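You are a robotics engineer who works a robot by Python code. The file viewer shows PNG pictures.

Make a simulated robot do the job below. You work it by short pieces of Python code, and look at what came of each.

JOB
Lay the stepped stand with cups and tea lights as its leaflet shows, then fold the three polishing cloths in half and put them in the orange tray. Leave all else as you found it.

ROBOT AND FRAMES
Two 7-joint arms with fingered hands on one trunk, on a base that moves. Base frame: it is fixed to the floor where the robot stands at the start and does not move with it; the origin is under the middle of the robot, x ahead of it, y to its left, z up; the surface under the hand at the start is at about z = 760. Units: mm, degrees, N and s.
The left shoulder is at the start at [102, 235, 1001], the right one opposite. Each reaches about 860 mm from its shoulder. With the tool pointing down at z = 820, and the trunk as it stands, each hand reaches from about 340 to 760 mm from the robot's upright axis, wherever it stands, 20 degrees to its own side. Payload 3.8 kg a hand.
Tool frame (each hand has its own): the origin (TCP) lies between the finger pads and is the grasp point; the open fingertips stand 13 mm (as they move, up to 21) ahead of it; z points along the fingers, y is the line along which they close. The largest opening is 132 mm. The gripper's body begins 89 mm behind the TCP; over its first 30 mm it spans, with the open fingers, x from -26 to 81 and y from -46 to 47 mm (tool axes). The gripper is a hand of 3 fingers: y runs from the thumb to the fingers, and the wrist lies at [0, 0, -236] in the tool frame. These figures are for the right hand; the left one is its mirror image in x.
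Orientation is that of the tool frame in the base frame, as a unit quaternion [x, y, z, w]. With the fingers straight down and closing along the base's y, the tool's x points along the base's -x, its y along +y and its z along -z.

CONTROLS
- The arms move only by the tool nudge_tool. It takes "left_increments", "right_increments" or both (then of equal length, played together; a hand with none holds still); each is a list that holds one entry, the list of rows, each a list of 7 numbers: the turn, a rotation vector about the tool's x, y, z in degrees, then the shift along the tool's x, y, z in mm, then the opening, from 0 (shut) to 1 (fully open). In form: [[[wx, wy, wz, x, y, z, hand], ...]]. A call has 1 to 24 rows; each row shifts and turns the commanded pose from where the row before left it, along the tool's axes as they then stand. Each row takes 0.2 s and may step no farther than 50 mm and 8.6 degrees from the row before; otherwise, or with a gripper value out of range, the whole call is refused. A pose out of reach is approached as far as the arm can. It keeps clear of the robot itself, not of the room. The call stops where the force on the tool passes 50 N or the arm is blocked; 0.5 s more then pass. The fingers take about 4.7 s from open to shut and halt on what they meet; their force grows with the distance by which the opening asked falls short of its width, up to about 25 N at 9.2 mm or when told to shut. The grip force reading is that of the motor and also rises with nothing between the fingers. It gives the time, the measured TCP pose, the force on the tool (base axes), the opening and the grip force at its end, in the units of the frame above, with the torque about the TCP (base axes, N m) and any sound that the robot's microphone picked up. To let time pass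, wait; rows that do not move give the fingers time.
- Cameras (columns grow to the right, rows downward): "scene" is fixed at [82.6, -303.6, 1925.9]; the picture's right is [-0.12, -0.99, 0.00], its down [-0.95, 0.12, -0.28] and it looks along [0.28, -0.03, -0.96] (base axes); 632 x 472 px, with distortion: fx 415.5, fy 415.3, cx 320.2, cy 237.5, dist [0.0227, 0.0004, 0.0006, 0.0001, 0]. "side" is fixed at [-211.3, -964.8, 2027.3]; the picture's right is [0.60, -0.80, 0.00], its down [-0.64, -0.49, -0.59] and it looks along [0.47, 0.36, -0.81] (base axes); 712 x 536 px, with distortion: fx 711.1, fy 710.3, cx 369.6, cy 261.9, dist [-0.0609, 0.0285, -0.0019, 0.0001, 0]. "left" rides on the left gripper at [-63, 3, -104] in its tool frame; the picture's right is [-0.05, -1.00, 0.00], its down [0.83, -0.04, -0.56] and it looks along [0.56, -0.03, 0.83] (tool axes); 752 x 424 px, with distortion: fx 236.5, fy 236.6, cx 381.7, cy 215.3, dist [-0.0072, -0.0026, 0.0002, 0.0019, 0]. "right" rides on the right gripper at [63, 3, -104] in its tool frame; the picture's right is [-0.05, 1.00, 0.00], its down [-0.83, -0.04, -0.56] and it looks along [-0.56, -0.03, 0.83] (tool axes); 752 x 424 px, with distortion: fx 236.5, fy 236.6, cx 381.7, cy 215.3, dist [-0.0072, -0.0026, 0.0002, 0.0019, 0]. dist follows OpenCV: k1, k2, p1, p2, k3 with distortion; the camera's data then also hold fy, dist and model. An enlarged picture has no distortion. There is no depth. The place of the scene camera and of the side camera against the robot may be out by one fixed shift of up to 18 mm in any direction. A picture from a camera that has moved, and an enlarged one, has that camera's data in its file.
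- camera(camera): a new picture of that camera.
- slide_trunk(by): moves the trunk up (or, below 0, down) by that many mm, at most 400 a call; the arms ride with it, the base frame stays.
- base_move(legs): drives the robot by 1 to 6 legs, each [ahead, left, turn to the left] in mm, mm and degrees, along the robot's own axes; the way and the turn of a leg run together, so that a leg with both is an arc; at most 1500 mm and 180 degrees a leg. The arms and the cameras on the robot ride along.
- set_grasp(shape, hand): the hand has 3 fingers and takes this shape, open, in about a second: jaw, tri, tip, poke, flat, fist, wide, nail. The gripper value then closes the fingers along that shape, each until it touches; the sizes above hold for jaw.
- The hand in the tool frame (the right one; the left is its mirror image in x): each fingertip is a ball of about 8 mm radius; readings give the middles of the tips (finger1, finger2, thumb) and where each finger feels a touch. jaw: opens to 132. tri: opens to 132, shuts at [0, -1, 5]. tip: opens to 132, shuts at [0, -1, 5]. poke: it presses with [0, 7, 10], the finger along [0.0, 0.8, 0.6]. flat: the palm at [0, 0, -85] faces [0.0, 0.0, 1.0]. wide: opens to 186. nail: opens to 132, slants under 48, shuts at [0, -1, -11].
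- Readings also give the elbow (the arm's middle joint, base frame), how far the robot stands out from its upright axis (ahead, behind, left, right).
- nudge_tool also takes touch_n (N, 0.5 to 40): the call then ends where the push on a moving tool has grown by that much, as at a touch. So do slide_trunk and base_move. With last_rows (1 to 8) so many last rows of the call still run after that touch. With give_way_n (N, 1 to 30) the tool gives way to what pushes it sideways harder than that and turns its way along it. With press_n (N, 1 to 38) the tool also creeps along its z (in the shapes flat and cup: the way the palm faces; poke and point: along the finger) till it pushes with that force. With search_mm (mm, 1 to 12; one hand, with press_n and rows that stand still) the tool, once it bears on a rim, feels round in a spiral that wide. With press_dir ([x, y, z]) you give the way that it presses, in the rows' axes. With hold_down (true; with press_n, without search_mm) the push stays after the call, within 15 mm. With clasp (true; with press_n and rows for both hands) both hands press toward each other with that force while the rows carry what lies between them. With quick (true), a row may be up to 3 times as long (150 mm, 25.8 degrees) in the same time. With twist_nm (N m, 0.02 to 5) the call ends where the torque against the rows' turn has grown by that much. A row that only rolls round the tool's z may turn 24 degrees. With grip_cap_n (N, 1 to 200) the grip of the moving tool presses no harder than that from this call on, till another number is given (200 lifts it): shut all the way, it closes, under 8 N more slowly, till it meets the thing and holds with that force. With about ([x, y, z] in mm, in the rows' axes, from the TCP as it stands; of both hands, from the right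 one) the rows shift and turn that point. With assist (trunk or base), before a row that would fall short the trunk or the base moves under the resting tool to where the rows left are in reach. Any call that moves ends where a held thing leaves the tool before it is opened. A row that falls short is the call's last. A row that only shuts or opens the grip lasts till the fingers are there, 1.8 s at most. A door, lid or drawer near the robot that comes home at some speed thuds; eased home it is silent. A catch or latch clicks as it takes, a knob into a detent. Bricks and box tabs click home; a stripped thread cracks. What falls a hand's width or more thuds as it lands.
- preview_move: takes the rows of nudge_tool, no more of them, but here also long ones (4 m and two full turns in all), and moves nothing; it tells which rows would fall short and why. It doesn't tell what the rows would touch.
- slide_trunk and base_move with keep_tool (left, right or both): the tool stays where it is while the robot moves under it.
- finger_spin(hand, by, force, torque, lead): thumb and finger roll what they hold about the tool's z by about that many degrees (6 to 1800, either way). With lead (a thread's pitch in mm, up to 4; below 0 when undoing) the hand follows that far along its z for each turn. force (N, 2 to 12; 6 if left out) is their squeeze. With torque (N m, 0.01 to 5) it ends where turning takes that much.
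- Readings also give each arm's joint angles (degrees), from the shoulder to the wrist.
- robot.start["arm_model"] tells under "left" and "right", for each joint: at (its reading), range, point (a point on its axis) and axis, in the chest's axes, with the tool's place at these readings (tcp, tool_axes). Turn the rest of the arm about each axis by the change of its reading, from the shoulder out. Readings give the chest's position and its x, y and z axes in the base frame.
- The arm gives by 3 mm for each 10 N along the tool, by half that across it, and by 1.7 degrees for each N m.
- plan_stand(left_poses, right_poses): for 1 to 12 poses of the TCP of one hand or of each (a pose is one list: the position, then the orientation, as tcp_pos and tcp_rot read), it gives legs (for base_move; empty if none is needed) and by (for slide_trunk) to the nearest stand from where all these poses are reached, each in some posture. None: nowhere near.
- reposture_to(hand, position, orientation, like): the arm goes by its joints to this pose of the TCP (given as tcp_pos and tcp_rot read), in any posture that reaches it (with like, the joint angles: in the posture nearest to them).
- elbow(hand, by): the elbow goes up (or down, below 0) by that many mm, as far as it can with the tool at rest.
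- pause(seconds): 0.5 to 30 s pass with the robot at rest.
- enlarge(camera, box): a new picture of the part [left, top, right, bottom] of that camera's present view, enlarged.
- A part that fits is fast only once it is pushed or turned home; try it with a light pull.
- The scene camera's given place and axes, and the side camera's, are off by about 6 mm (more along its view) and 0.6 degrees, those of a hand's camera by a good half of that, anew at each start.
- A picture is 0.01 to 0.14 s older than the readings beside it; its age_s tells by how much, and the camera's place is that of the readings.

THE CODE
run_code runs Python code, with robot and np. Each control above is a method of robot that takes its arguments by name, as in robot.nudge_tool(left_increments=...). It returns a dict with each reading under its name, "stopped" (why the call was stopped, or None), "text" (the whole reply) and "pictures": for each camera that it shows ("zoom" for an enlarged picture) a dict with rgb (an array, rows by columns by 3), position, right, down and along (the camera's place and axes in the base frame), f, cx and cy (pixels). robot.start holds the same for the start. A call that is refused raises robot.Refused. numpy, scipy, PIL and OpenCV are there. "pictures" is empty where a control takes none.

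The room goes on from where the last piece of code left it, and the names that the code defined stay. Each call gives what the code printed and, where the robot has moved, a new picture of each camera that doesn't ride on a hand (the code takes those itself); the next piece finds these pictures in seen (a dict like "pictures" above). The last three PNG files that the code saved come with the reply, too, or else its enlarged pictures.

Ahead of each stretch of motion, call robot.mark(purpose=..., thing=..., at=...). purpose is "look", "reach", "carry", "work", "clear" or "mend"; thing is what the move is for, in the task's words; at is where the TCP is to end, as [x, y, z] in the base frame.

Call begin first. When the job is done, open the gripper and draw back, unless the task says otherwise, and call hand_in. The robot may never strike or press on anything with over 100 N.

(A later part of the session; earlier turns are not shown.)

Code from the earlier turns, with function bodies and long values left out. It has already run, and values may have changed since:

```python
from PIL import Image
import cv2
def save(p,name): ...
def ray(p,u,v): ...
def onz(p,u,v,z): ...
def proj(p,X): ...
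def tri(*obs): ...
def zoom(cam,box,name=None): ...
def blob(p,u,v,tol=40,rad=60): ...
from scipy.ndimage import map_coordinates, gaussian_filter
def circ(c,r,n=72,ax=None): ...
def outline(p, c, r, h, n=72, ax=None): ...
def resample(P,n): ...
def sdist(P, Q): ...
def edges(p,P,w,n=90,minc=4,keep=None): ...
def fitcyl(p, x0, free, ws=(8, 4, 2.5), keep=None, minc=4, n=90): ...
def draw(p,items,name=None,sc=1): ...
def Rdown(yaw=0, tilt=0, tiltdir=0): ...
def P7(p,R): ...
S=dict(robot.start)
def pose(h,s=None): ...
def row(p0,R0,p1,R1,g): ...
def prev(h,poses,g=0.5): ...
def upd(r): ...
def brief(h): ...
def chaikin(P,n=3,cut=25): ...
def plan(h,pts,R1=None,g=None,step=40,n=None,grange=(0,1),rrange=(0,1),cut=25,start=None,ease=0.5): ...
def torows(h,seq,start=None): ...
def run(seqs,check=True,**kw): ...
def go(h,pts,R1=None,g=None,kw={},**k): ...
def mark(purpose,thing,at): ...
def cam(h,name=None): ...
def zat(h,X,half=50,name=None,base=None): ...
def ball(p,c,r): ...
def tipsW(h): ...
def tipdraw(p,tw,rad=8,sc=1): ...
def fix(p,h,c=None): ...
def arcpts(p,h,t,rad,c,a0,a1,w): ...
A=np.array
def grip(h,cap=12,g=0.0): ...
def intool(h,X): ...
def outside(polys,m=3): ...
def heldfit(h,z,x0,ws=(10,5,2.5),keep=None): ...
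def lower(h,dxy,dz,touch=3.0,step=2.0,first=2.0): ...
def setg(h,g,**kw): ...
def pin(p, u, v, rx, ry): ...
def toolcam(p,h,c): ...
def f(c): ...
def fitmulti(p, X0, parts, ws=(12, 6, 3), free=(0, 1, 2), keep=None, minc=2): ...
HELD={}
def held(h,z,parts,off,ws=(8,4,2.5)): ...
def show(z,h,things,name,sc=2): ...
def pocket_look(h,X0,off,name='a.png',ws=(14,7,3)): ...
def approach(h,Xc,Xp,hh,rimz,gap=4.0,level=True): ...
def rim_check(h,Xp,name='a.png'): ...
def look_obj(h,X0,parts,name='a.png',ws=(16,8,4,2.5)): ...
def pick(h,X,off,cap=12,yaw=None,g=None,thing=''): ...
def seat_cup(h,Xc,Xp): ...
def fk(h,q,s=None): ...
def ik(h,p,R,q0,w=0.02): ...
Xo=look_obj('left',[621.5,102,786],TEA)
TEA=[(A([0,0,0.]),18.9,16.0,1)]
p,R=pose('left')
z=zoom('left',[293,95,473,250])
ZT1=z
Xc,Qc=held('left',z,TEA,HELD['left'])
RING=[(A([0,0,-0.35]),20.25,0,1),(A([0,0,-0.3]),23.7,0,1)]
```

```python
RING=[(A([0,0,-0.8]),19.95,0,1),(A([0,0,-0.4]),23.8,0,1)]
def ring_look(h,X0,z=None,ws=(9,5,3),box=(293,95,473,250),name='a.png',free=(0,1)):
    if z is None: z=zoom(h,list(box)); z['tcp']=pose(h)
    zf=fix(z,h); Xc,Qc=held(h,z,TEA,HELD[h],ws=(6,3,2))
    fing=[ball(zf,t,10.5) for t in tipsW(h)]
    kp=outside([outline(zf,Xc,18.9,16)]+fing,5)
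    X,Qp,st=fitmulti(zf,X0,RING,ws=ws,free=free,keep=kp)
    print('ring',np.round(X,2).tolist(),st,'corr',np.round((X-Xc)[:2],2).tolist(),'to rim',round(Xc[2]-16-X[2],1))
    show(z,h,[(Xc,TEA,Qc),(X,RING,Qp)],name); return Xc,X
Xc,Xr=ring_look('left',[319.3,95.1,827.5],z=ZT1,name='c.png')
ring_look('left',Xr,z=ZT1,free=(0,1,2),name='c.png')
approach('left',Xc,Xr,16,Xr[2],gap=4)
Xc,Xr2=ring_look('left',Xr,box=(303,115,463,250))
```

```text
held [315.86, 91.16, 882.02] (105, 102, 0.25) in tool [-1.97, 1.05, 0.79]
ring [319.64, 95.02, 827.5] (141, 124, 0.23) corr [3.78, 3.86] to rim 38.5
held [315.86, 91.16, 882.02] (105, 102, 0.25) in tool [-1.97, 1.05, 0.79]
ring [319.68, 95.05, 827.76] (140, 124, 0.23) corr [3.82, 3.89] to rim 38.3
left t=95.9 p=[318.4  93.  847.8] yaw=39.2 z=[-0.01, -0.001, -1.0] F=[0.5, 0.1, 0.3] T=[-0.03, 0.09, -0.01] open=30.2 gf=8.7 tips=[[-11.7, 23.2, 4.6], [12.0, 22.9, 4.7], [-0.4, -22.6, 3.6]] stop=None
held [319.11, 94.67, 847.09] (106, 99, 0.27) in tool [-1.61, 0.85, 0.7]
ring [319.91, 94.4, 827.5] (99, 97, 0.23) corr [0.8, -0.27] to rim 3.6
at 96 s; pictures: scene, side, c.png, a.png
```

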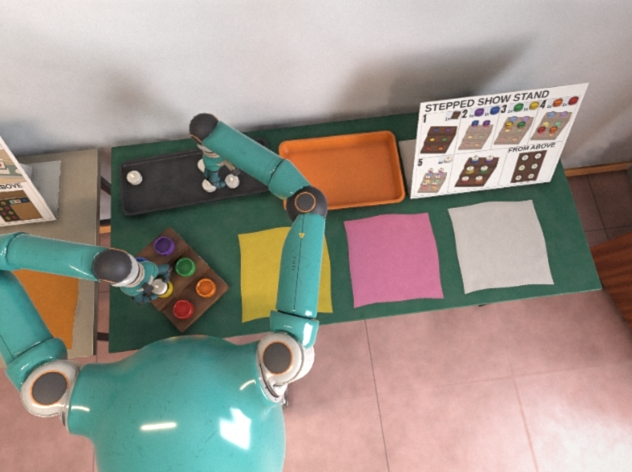

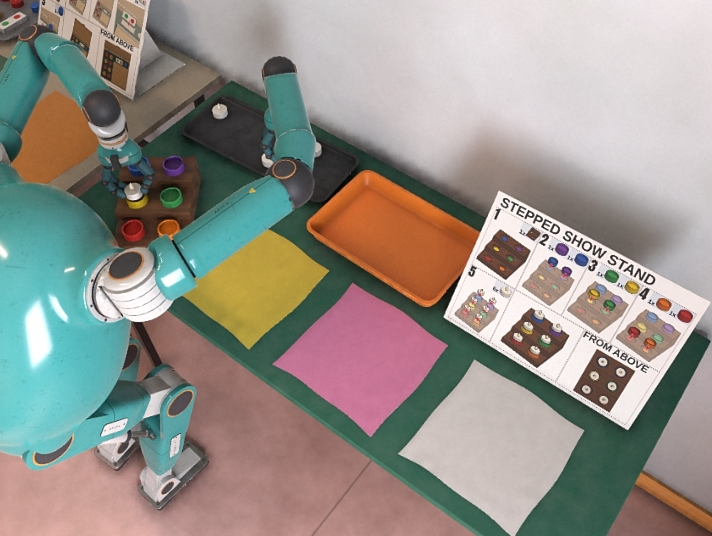

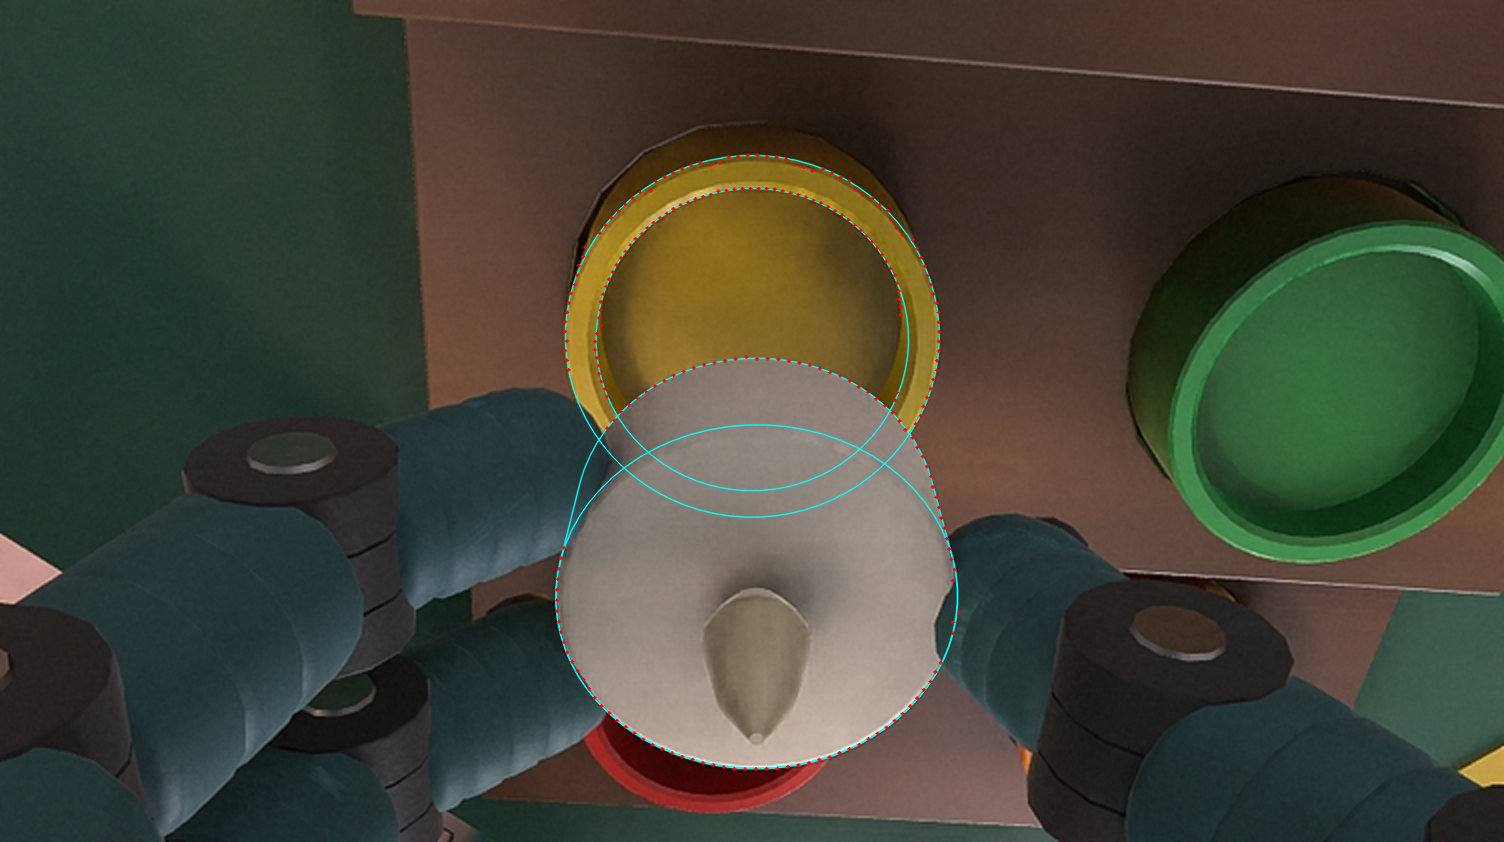

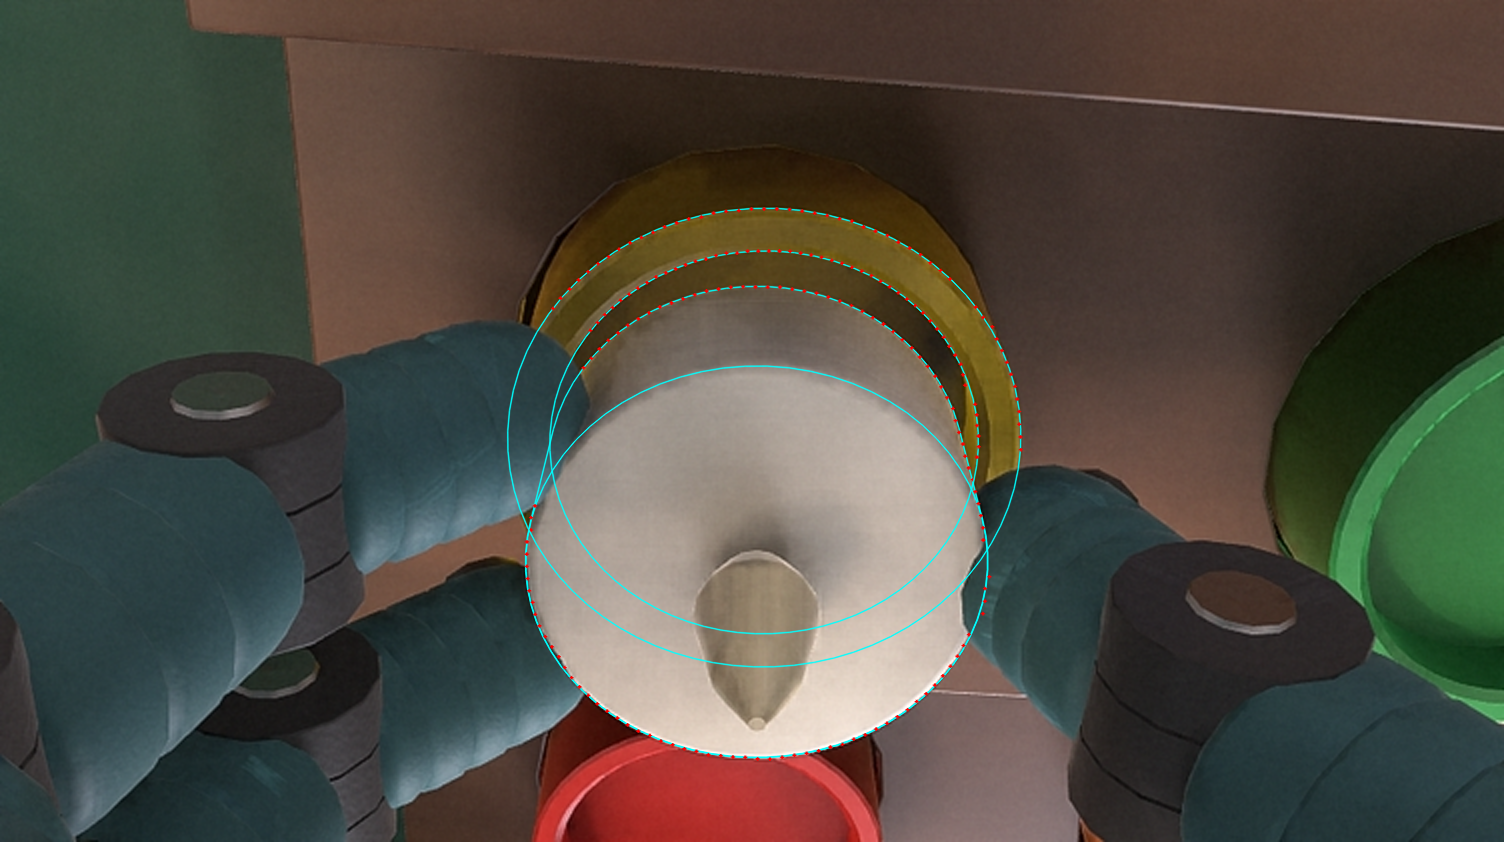

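```python
z0=pose('left')[0][2]
r=lower('left',(Xr2-Xc)[:2],12.5,touch=2.0,step=1.5,first=1.5)
print('went',z0-pose('left')[0][2],S.get('left_touch'))
zoom('left',[303,115,463,250],'a.png'); zoom('side',[110,165,170,215],'b.png');
```

```text
left t=97.8 p=[319.   92.4 841.9] yaw=39.2 z=[-0.01, -0.001, -1.0] F=[0.0, 0.2, 1.0] T=[-0.02, 0.03, -0.01] open=30.2 gf=9.1 tips=[[-11.7, 23.2, 4.6], [12.0, 22.9, 4.7], [-0.4, -22.6, 3.6]] stop=stopped in row 7 (left hand): the force on the tool changed by as much as was asked; the commanded pose now lies on the row's line, as far along as the tool got
went 5.899999999999977 [[-7.6, 17.6, 5.0], [8.9, 18.9, 7.2], [0.2, -17.3, 3.5]]
at 98 s; pictures: scene, side, a.png, b.png
```

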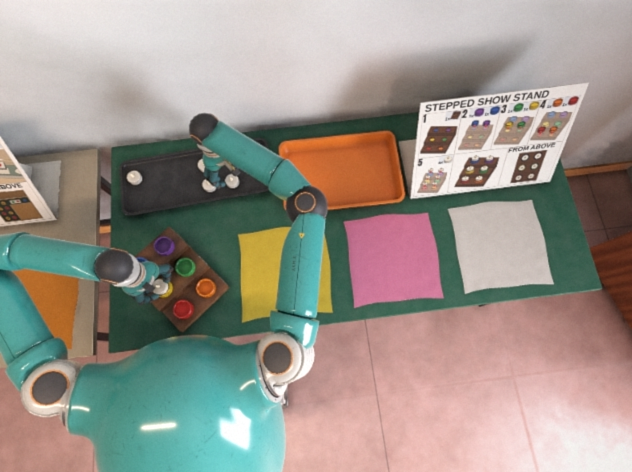

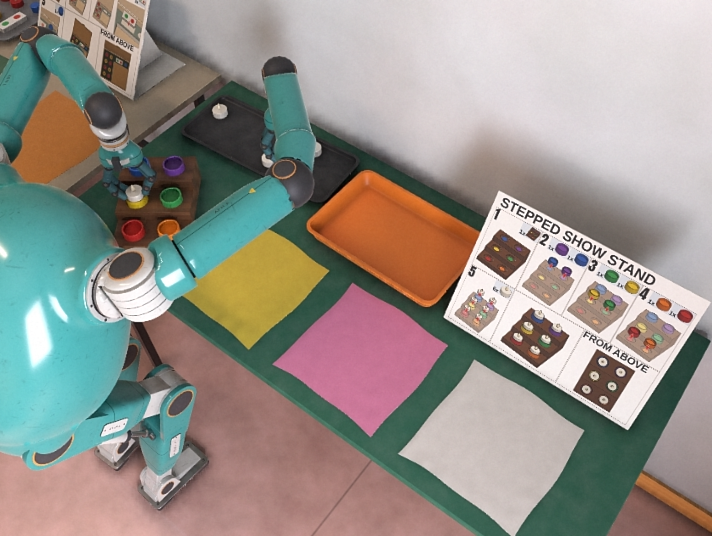

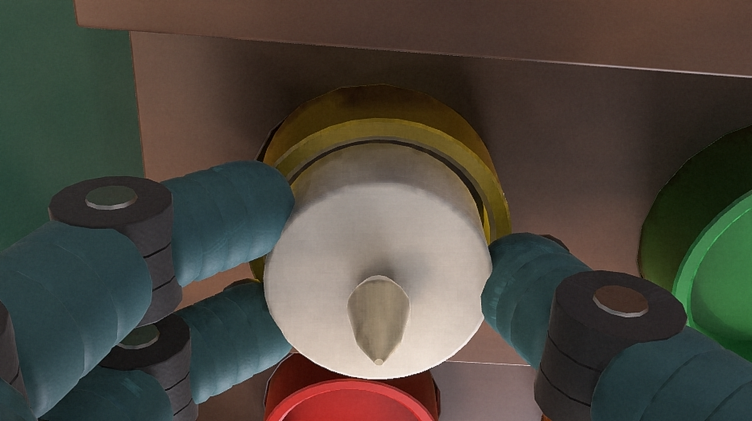

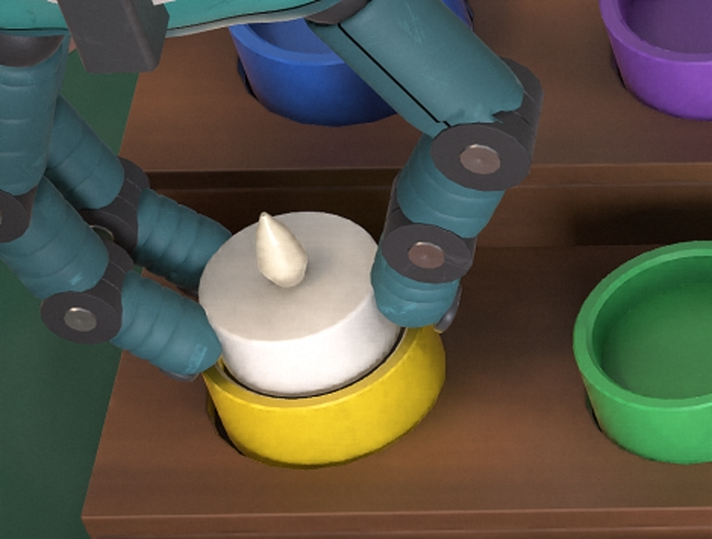

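```python
mark('clear','tea light',[319,92,890])
r=setg('left',47/132); print([l for l in r['text'].split('\n') if 'sound' in l.lower() or 'heard' in l.lower()])
z=zoom('left',[303,115,463,250],'a.png'); z['tcp']=pose('left'); zoom('side',[110,165,170,215],'b.png')
def tea_top(h,z,Xr,name=None):
    TOP=[(A([0,0,0.]),18.7,0,1)]
    zf=fix(z,h); X,Q,st=fitmulti(zf,Xr+[0,0,7.5],TOP,ws=(10,5,3)); print('tea top over rim',np.round(X-Xr,1).tolist(),st)
    if name: show(z,h,[(X,TOP,Q)],name,1)
tea_top('left',z,Xr2,'a.png')
```

```text
left t=98.9 p=[319.   92.5 841.6] yaw=39.2 z=[-0.01, -0.001, -1.0] F=[0.2, -0.1, 0.2] T=[0.02, 0.02, -0.01] open=46.5 gf=0.0 tips=[[-11.9, 31.1, 4.8], [12.0, 31.7, 5.5], [0.3, -32.0, 4.6]] stop=None
[]
tea top over rim [1.0, 0.4, 9.3] (99, 80, 0.29)
at 99 s; pictures: scene, side, b.png, a.png
```

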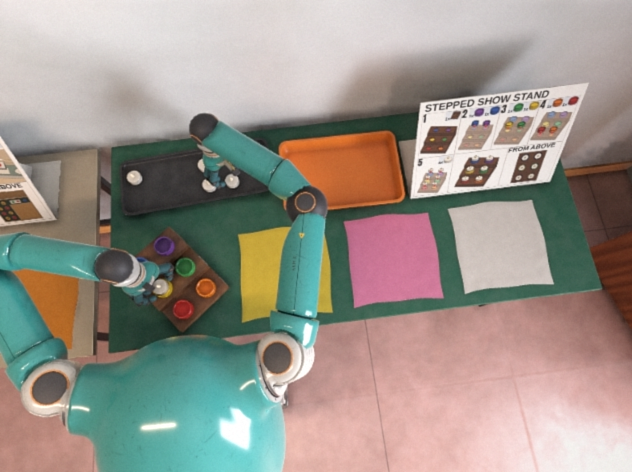

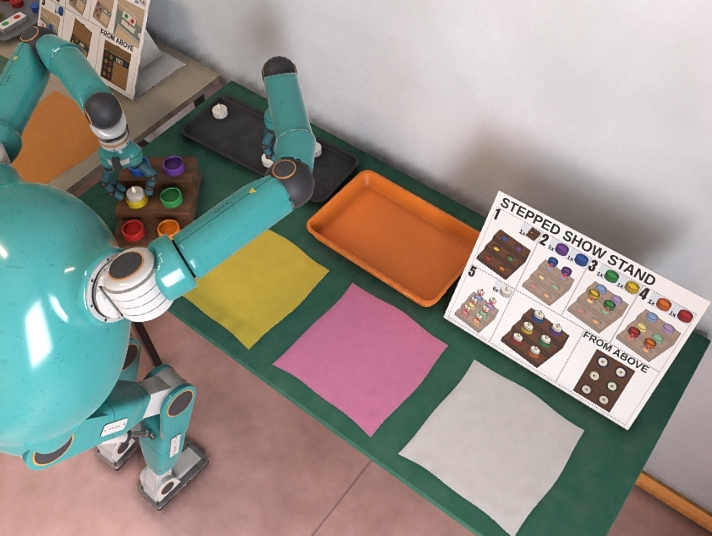

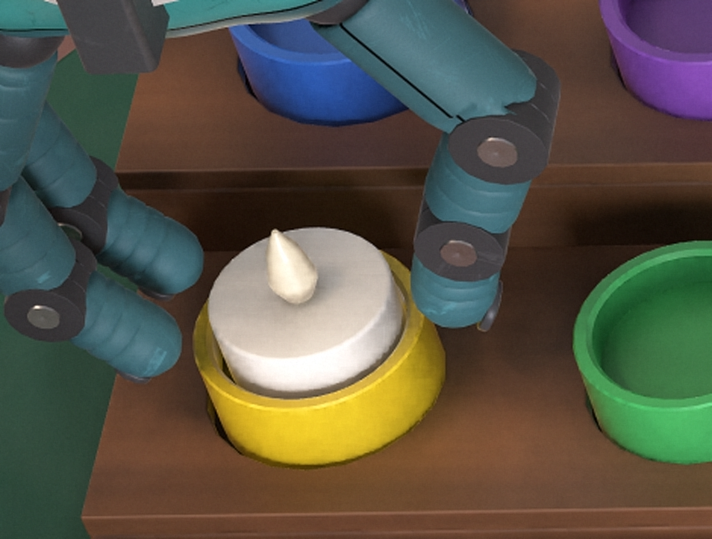

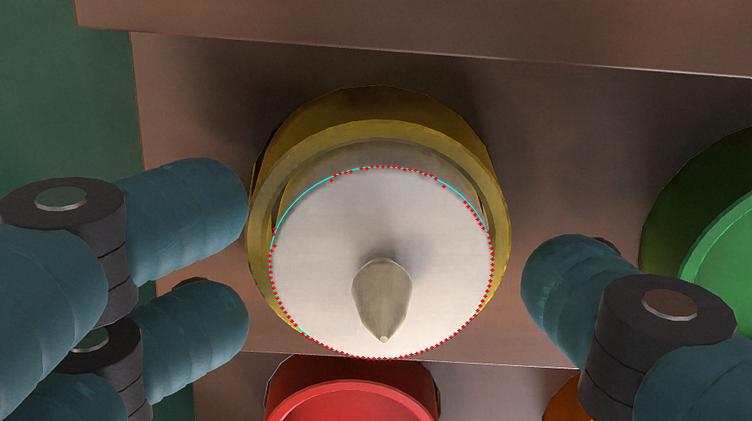

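```python
p,R=pose('left')
mark('reach','tea light',[672.5,178,832])
go('left',[p+[0,0,50],[500,140,890],[660,175,865],[672.5,178,832]],Rdown(75),g=48/132,step=42,cut=14,rrange=(0.12,0.95))
Xo=look_obj('left',[672.5,178,785.6],TEA)
```

```text
left t=102.0 p=[672.6 178.1 833.7] yaw=74.7 z=[0.004, 0.001, -1.0] F=[0.2, 0.0, 0.4] T=[-0.01, 0.03, -0.01] open=47.6 gf=0.1 tips=[[-12.5, 32.1, 4.9], [12.0, 31.7, 5.5], [0.2, -33.2, 4.0]] stop=None
obj [672.8, 178.83, 785.85] (120, 120, 0.23)
at 102 s; pictures: scene, side, a.png
```

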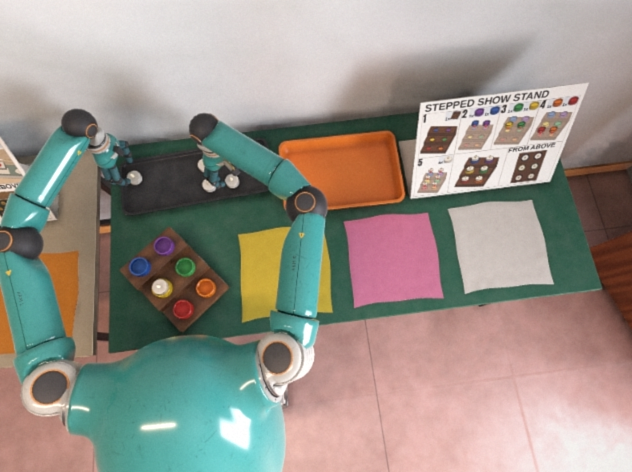

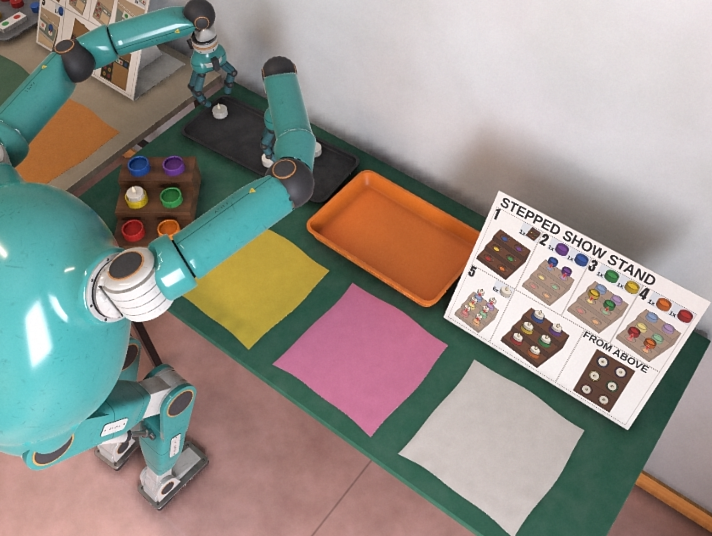

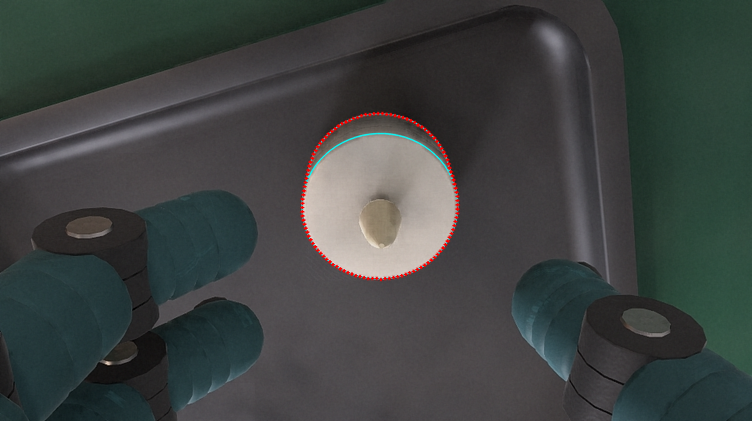

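```python
pick('left',Xo,[-1.3,1.0,1.3],cap=9)
assert 26<S['left_opening']<34
p,R=pose('left')
mark('carry','tea light',[376.5,138.5,866])
r=go('left',[p+[0,0,60],[540,162,905],[372,135,908]],Rdown(39),step=42,rrange=(0.1,1))
HELD['left']=A([-1.5,1,1.3])
Xc,Xr=ring_look('left',[377.3,140.2,853.1],ws=(14,7,3),name='b.png')
approach('left',Xc,Xr,16,Xr[2],gap=4)
Xc,Xr2=ring_look('left',Xr,box=(303,115,463,250))
```

```text
left t=103.4 p=[673.2 177.4 786.8] yaw=74.8 z=[0.006, -0.001, -1.0] F=[0.4, 0.4, 0.0] T=[-0.08, 0.06, 0.0] open=47.6 gf=0.1 tips=[[-12.5, 32.1, 4.9], [12.0, 31.7, 5.5], [0.2, -33.2, 4.0]] stop=None
left t=104.7 p=[673.2 177.5 786.8] yaw=74.8 z=[0.006, -0.001, -1.0] F=[0.6, 0.1, 0.4] T=[-0.02, 0.09, 0.0] open=31.6 gf=6.7 tips=[[-12.9, 23.6, 5.4], [11.4, 23.4, 4.9], [-0.3, -22.8, 3.8]] stop=None
touch [[-8.1, 17.9, 5.4], [9.0, 17.6, 4.9], [0.3, -16.4, 3.5]]
left t=107.4 p=[372.8 133.6 910.5] yaw=39.4 z=[-0.006, -0.0, -1.0] F=[0.2, 0.4, 0.1] T=[-0.08, 0.03, -0.01] open=31.4 gf=9.1 tips=[[-12.9, 23.6, 5.4], [11.8, 23.4, 5.2], [-0.3, -22.8, 3.8]] stop=None
held [373.17, 135.92, 909.67] (102, 87, 0.26) in tool [-1.76, 1.55, 0.83]
ring [377.31, 140.85, 853.1] (147, 140, 0.2) corr [4.14, 4.93] to rim 40.6
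left t=108.7 p=[376.8 138.8 873.9] yaw=39.4 z=[0.001, -0.002, -1.0] F=[0.2, 0.4, 0.1] T=[-0.07, 0.04, -0.01] open=31.4 gf=8.7 tips=[[-12.9, 23.6, 5.4], [11.8, 23.4, 5.2], [-0.3, -22.8, 3.8]] stop=None
held [377.48, 141.15, 873.33] (98, 91, 0.25) in tool [-2.01, 1.38, 0.57]
ring [377.74, 140.53, 853.1] (91, 87, 0.21) corr [0.26, -0.62] to rim 4.2
at 109 s; pictures: scene, side, b.png, a.png
```

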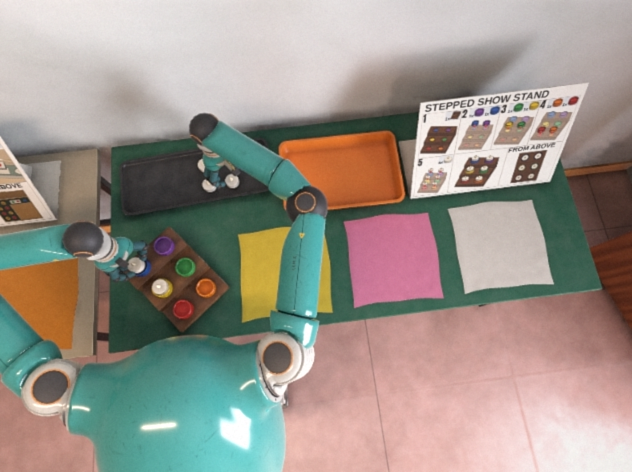

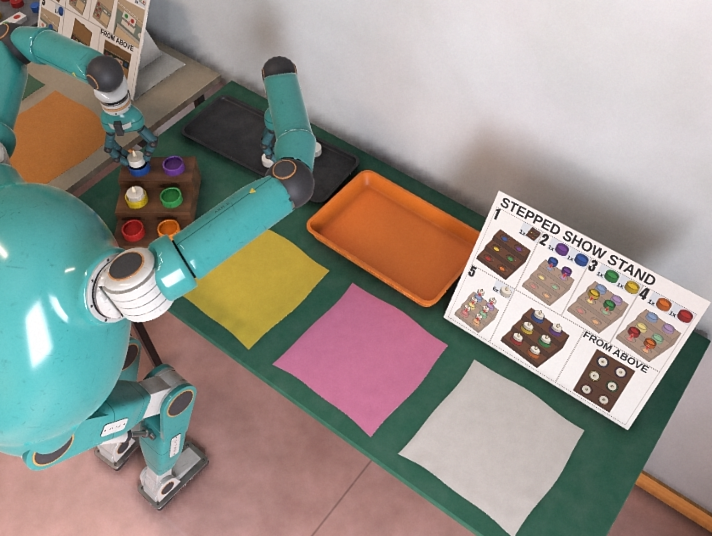

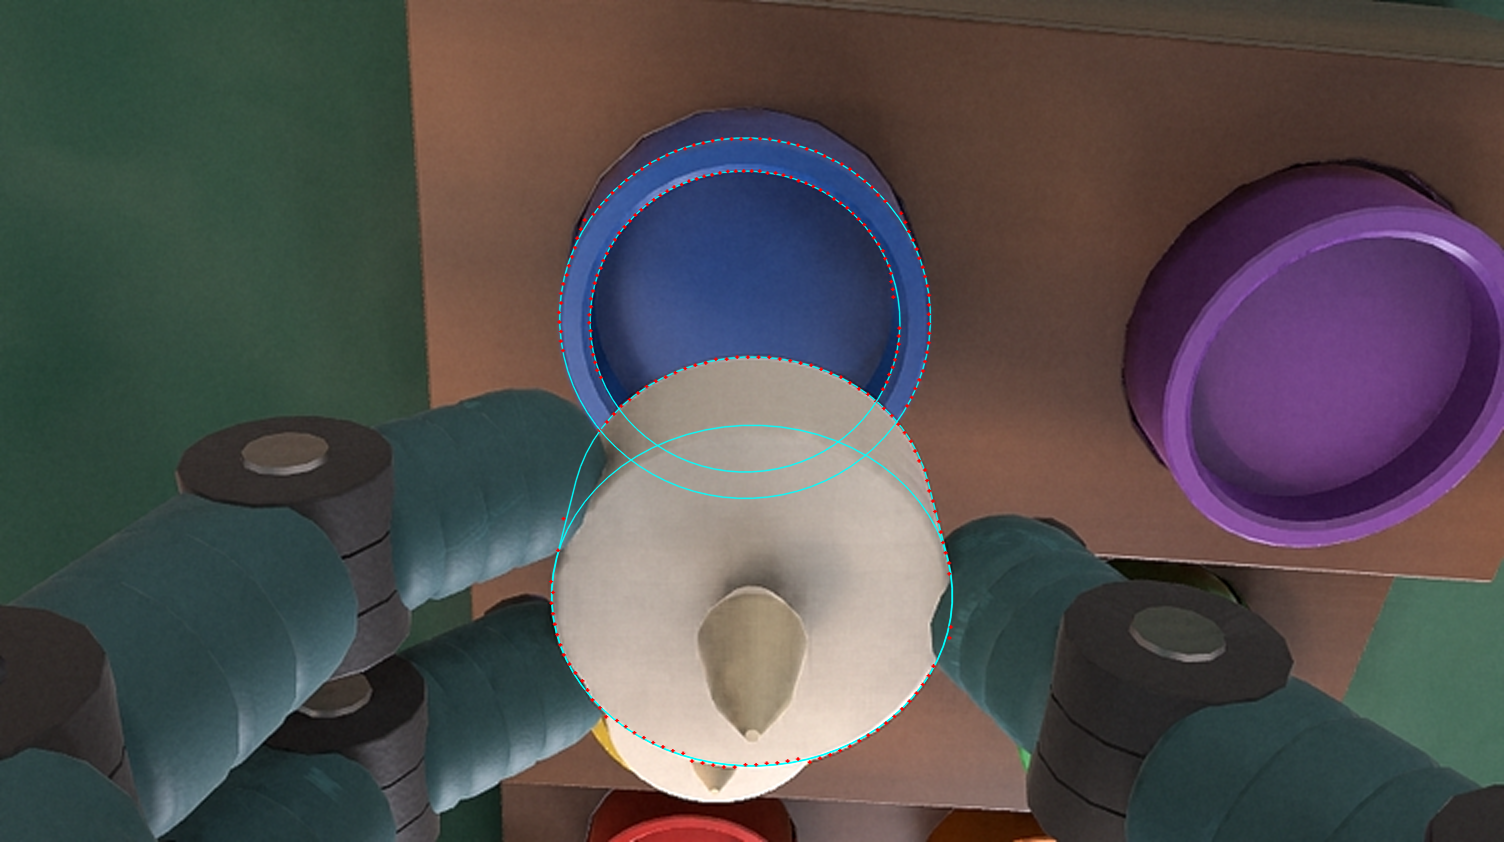

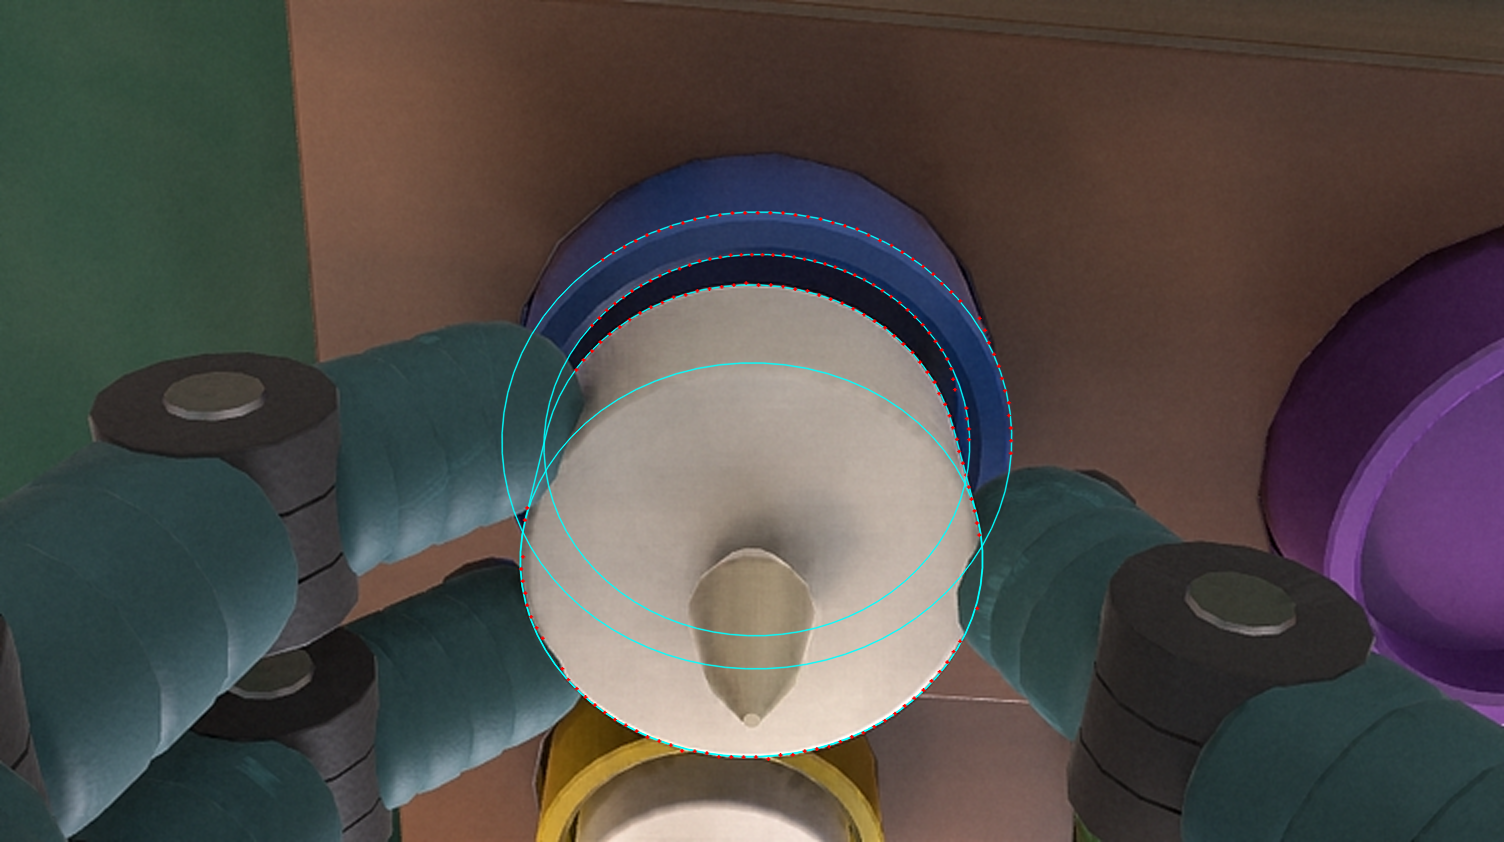

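```python
def seat_tea(h,Xc,Xr2):
    d=(Xr2-Xc)[:2]; assert np.linalg.norm(d)<2.0
    z0=pose(h)[0][2]; torim=Xc[2]-16-Xr2[2]
    lower(h,d,torim+7,touch=2.0,step=1.5,first=1.5)
    ins=z0-pose(h)[0][2]-torim; print('inside by',round(ins,1),S.get(h+'_touch'))
    if ins<1.7:
        zoom(h,[303,115,463,250],'a.png'); raise RuntimeError('not inside')
    p,R=pose(h); mark('clear','tea light',p+[0,0,50])
    setg(h,47/132)
    z=zoom(h,[303,115,463,250]); z['tcp']=pose(h); tea_top(h,z,Xr2,'a.png')
seat_tea('left',Xc,Xr2)
zoom('side',[110,140,190,205],'b.png');
```

```text
left t=110.6 p=[377.3 137.7 867.2] yaw=39.4 z=[0.001, -0.002, -1.0] F=[0.4, 0.2, 0.6] T=[0.0, 0.07, -0.02] open=31.4 gf=9.4 tips=[[-12.9, 23.6, 5.4], [11.8, 23.4, 5.2], [-0.3, -22.8, 3.8]] stop=stopped in row 7 (left hand): the force on the tool changed by as much as was asked; the commanded pose now lies on the row's line, as far along as the tool got
inside by 2.5 [[-9.3, 18.2, 5.3], [8.4, 18.1, 5.8], [0.6, -17.6, 3.7]]
left t=111.7 p=[377.3 137.7 867.1] yaw=39.4 z=[0.001, -0.002, -1.0] F=[0.1, 0.1, 0.2] T=[-0.02, 0.02, 0.0] open=47.0 gf=0.0 tips=[[-12.0, 30.7, 5.0], [13.0, 31.9, 5.4], [0.6, -32.2, 3.3]] stop=None
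tea top over rim [0.8, -0.9, 9.2] (106, 90, 0.29)
at 112 s; pictures: scene, side, a.png, b.png
```

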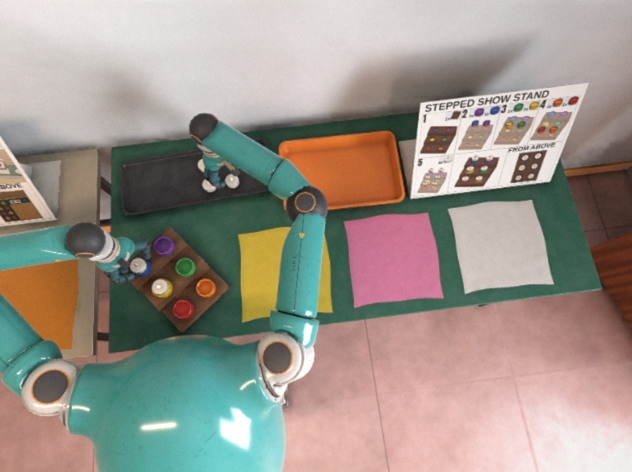

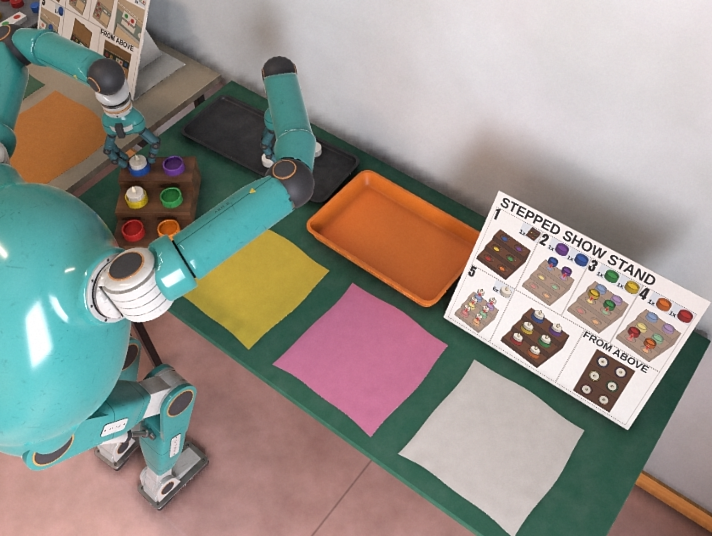

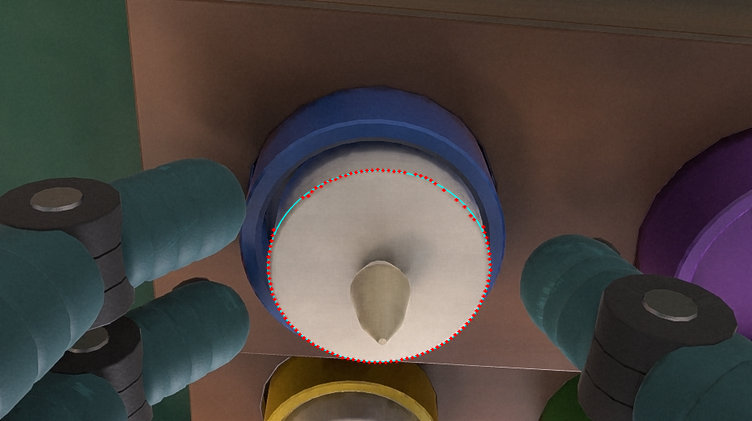

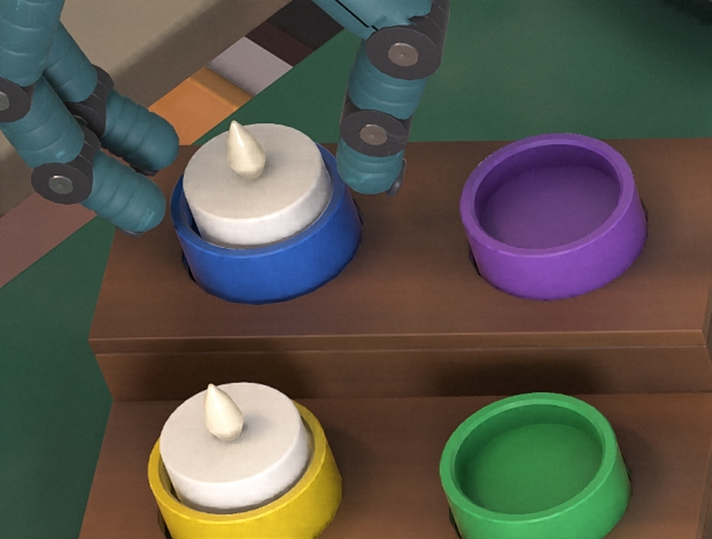

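```python
p,R=pose('left')
mark('clear','tea light',[400,300,935])
go('left',[p+[0,0,50],[400,300,935]],Rdown(90),step=40,cut=14,rrange=(0.18,1))
print(S['left_joint angles'],S['left_elbow'])
Xo=look_obj('right',[626,-108,786],TEA)
```

```text
left t=114.3 p=[400.2 301.  935.4] yaw=-270.0 z=[-0.001, 0.004, -1.0] F=[0.1, 0.1, 0.2] T=[-0.01, 0.0, -0.01] open=46.8 gf=0.1 tips=[[-12.0, 30.9, 6.2], [13.0, 31.9, 5.4], [-0.1, -32.9, 3.9]] stop=None
[117.3, 99.9, -56.0, 123.1, -64.1, 103.3, 56.1] [217.9, 523.9, 1091.9]
obj [624.99, -109.4, 786.1] (120, 120, 0.12)
at 114 s; pictures: scene, side, a.png
```

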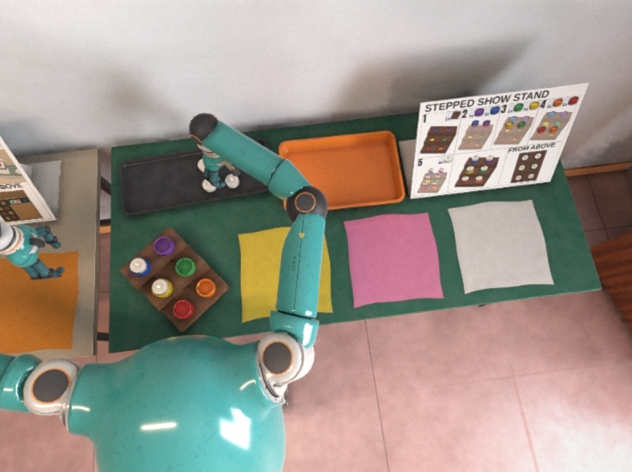

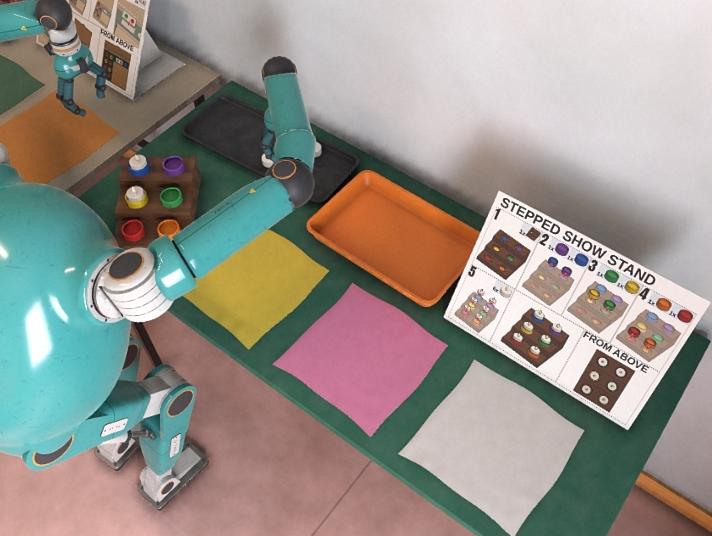

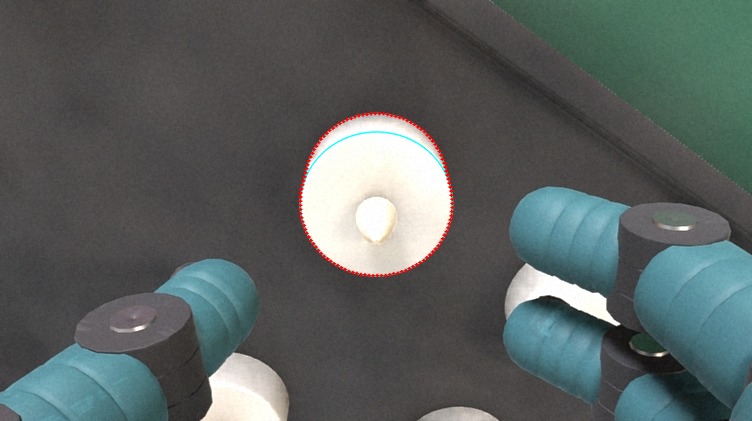

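```python
mark('reach','tea light',[625,-110,787])
pick('right',Xo,[0.0,1.2,1.2],cap=9)
assert 26<S['right_opening']<34
p,R=pose('right')
mark('carry','tea light',[260.5,39.5,818])
r=go('right',[p+[0,0,55],[480,-70,878],[315,8,876],[265,43,861]],Rdown(39),step=42)
HELD['right']=A([0,1.2,1.2])
Xc,Xr=ring_look('right',[260,40.5,804.3],ws=(16,8,3),name='b.png')
_,Xr3=ring_look('right',Xr,ws=(4,3),free=(0,1,2),name='b.png')
print(S['right_joint angles'],S['right_elbow'])
```

```text
right t=115.6 p=[ 625.4 -110.6  787.3] yaw=39.2 z=[0.003, -0.003, -1.0] F=[0.5, 0.0, 0.1] T=[0.0, 0.09, 0.0] open=48.2 gf=0.0 tips=[[11.8, 31.9, 5.1], [-11.3, 32.1, 5.0], [0.2, -33.2, 3.9]] stop=None
right t=117.2 p=[ 625.4 -110.6  787.8] yaw=39.2 z=[0.004, -0.001, -1.0] F=[0.4, -0.3, 0.3] T=[0.05, 0.08, 0.0] open=30.5 gf=6.6 tips=[[11.7, 22.7, 5.1], [-12.3, 25.0, 5.2], [-0.5, -23.1, 4.0]] stop=None
touch [[8.3, 17.4, 5.0], [-9.6, 18.6, 5.7], [-0.7, -17.2, 4.2]]
right t=120.4 p=[265.1  43.7 861.5] yaw=39.0 z=[-0.002, -0.001, -1.0] F=[0.3, -0.1, -0.2] T=[0.0, 0.05, 0.0] open=30.8 gf=8.8 tips=[[11.7, 22.7, 5.1], [-11.7, 23.9, 5.2], [-0.5, -23.1, 4.0]] stop=None
held [264.38, 45.26, 859.7] (98, 93, 0.24) in tool [-0.43, 1.66, 1.8]
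ring [258.82, 39.83, 804.3] (120, 63, 0.97) corr [-5.56, -5.42] to rim 39.4
held [264.4, 45.24, 859.68] (99, 91, 0.25) in tool [-0.43, 1.64, 1.82]
ring [258.97, 40.37, 802.04] (120, 65, 0.9) corr [-5.43, -4.88] to rim 41.6
[139.3, 33.2, -72.8, 126.5, 109.1, -84.5, -5.2] [408.0, -219.0, 1117.2]
at 120 s; pictures: scene, side, b.png
```

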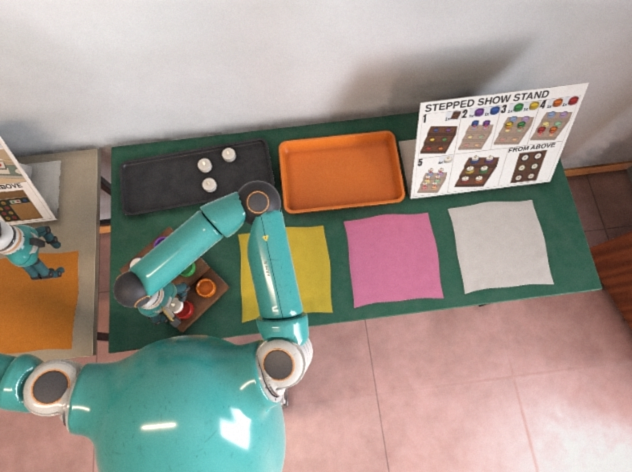

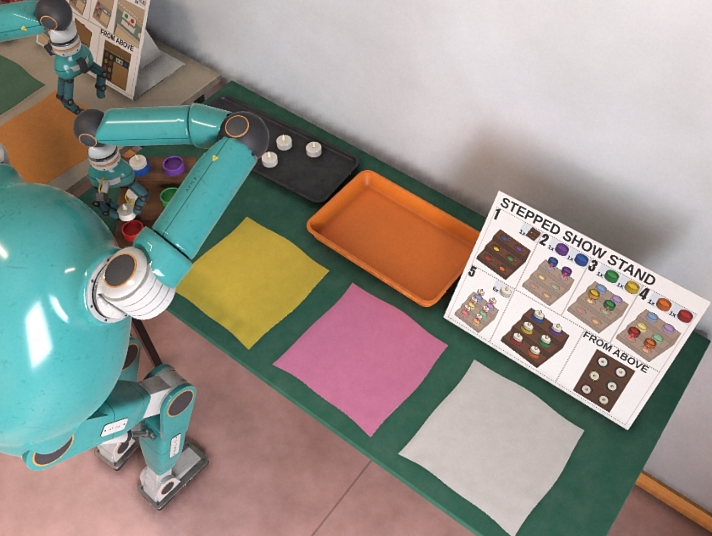

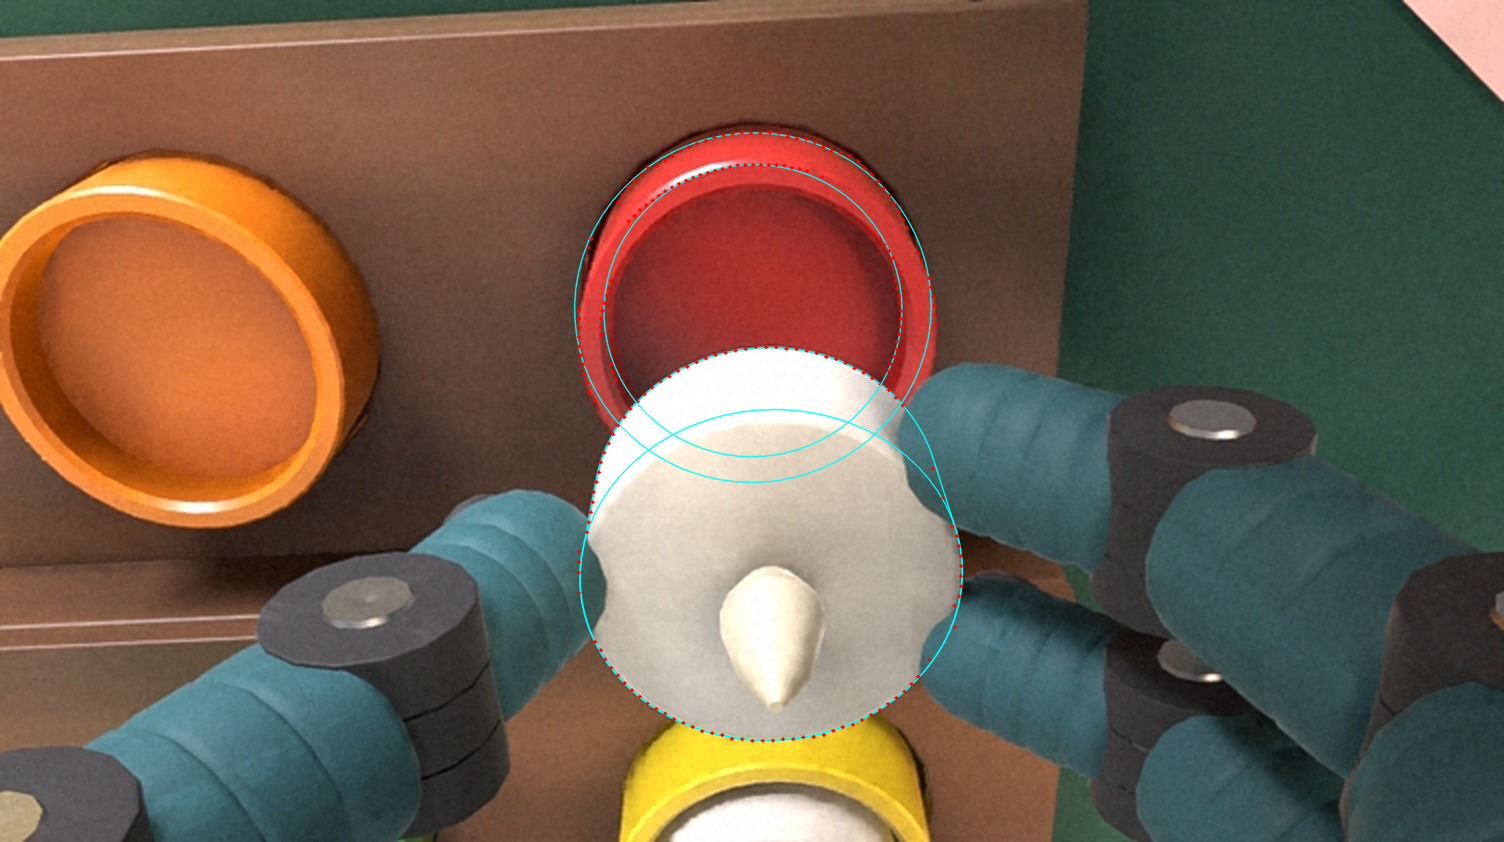

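```python
def ring_score(zf,X,kp):
    im=zf['_im']; t=np.radians(np.arange(0,360,3.)); e=np.stack([np.cos(t),np.sin(t),0*t],1)
    def sm(r,dz):
        q=proj(zf,X+e*r+[0,0,dz]); return q,np.stack([map_coordinates(im[:,:,k],[q[:,1],q[:,0]],order=1,mode='nearest') for k in range(3)],1)
    q,a=sm(19.3,-0.8); _,b=sm(20.9,-0.3); q2,c=sm(23.1,-0.1); _,d=sm(24.5,-0.4)
    return q,q2,(b-a).sum(1),np.linalg.norm(d-c,axis=1)
def ring_look(h,X0,z=None,rng=4.0,box=(293,95,473,250),name='a.png'):
    if z is None: z=zoom(h,list(box)); z['tcp']=pose(h)
    zf=fix(z,h); Xc,Qc=held(h,z,TEA,HELD[h],ws=(6,3,2))
    edges(zf,outline(zf,Xc,18.9,16),2)
    polys=[outline(zf,Xc,18.9,16)]+[ball(zf,t,11) for t in tipsW(h)]
    kp=outside(polys,5); X0=np.array(X0,float); best=(-1e9,None)
    for dx in np.arange(-rng,rng+.01,0.5):
        for dy in np.arange(-rng,rng+.01,0.5):
            X=X0+[dx,dy,0]; q,q2,s1,s2=ring_score(zf,X,kp)
            m=np.all([sdist(P,q)>5 for P in polys],0); m2=np.all([sdist(P,q2)>5 for P in polys],0)
            sc=np.clip(s1[m],-60,60).mean()+0.3*np.clip(s2[m2],0,60).mean() if m.sum()>15 else -1e9
            if sc>best[0]: best=(sc,X)
    X,Qp,st=fitmulti(zf,best[1],RING,ws=(3,2.5),free=(0,1),keep=kp)
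    print('grid',best[1],round(best[0],1),'ring',np.round(X,2).tolist(),st,'corr',np.round((X-Xc)[:2],2).tolist(),'to rim',round(Xc[2]-16-X[2],1))
    show(z,h,[(Xc,TEA,Qc),(X,RING,Qp)],name); return Xc,X
Xc,Xr=ring_look('right',[260,40.5,804.3],name='b.png')
```

```text
held [264.39, 45.24, 859.68] (98, 94, 0.25) in tool [-0.42, 1.64, 1.82]
grid [260.   42.  804.3] 75.6 ring [260.08, 41.71, 804.3] (102, 72, 0.58) corr [-4.31, -3.54] to rim 39.4
at 120 s; pictures: b.png
```

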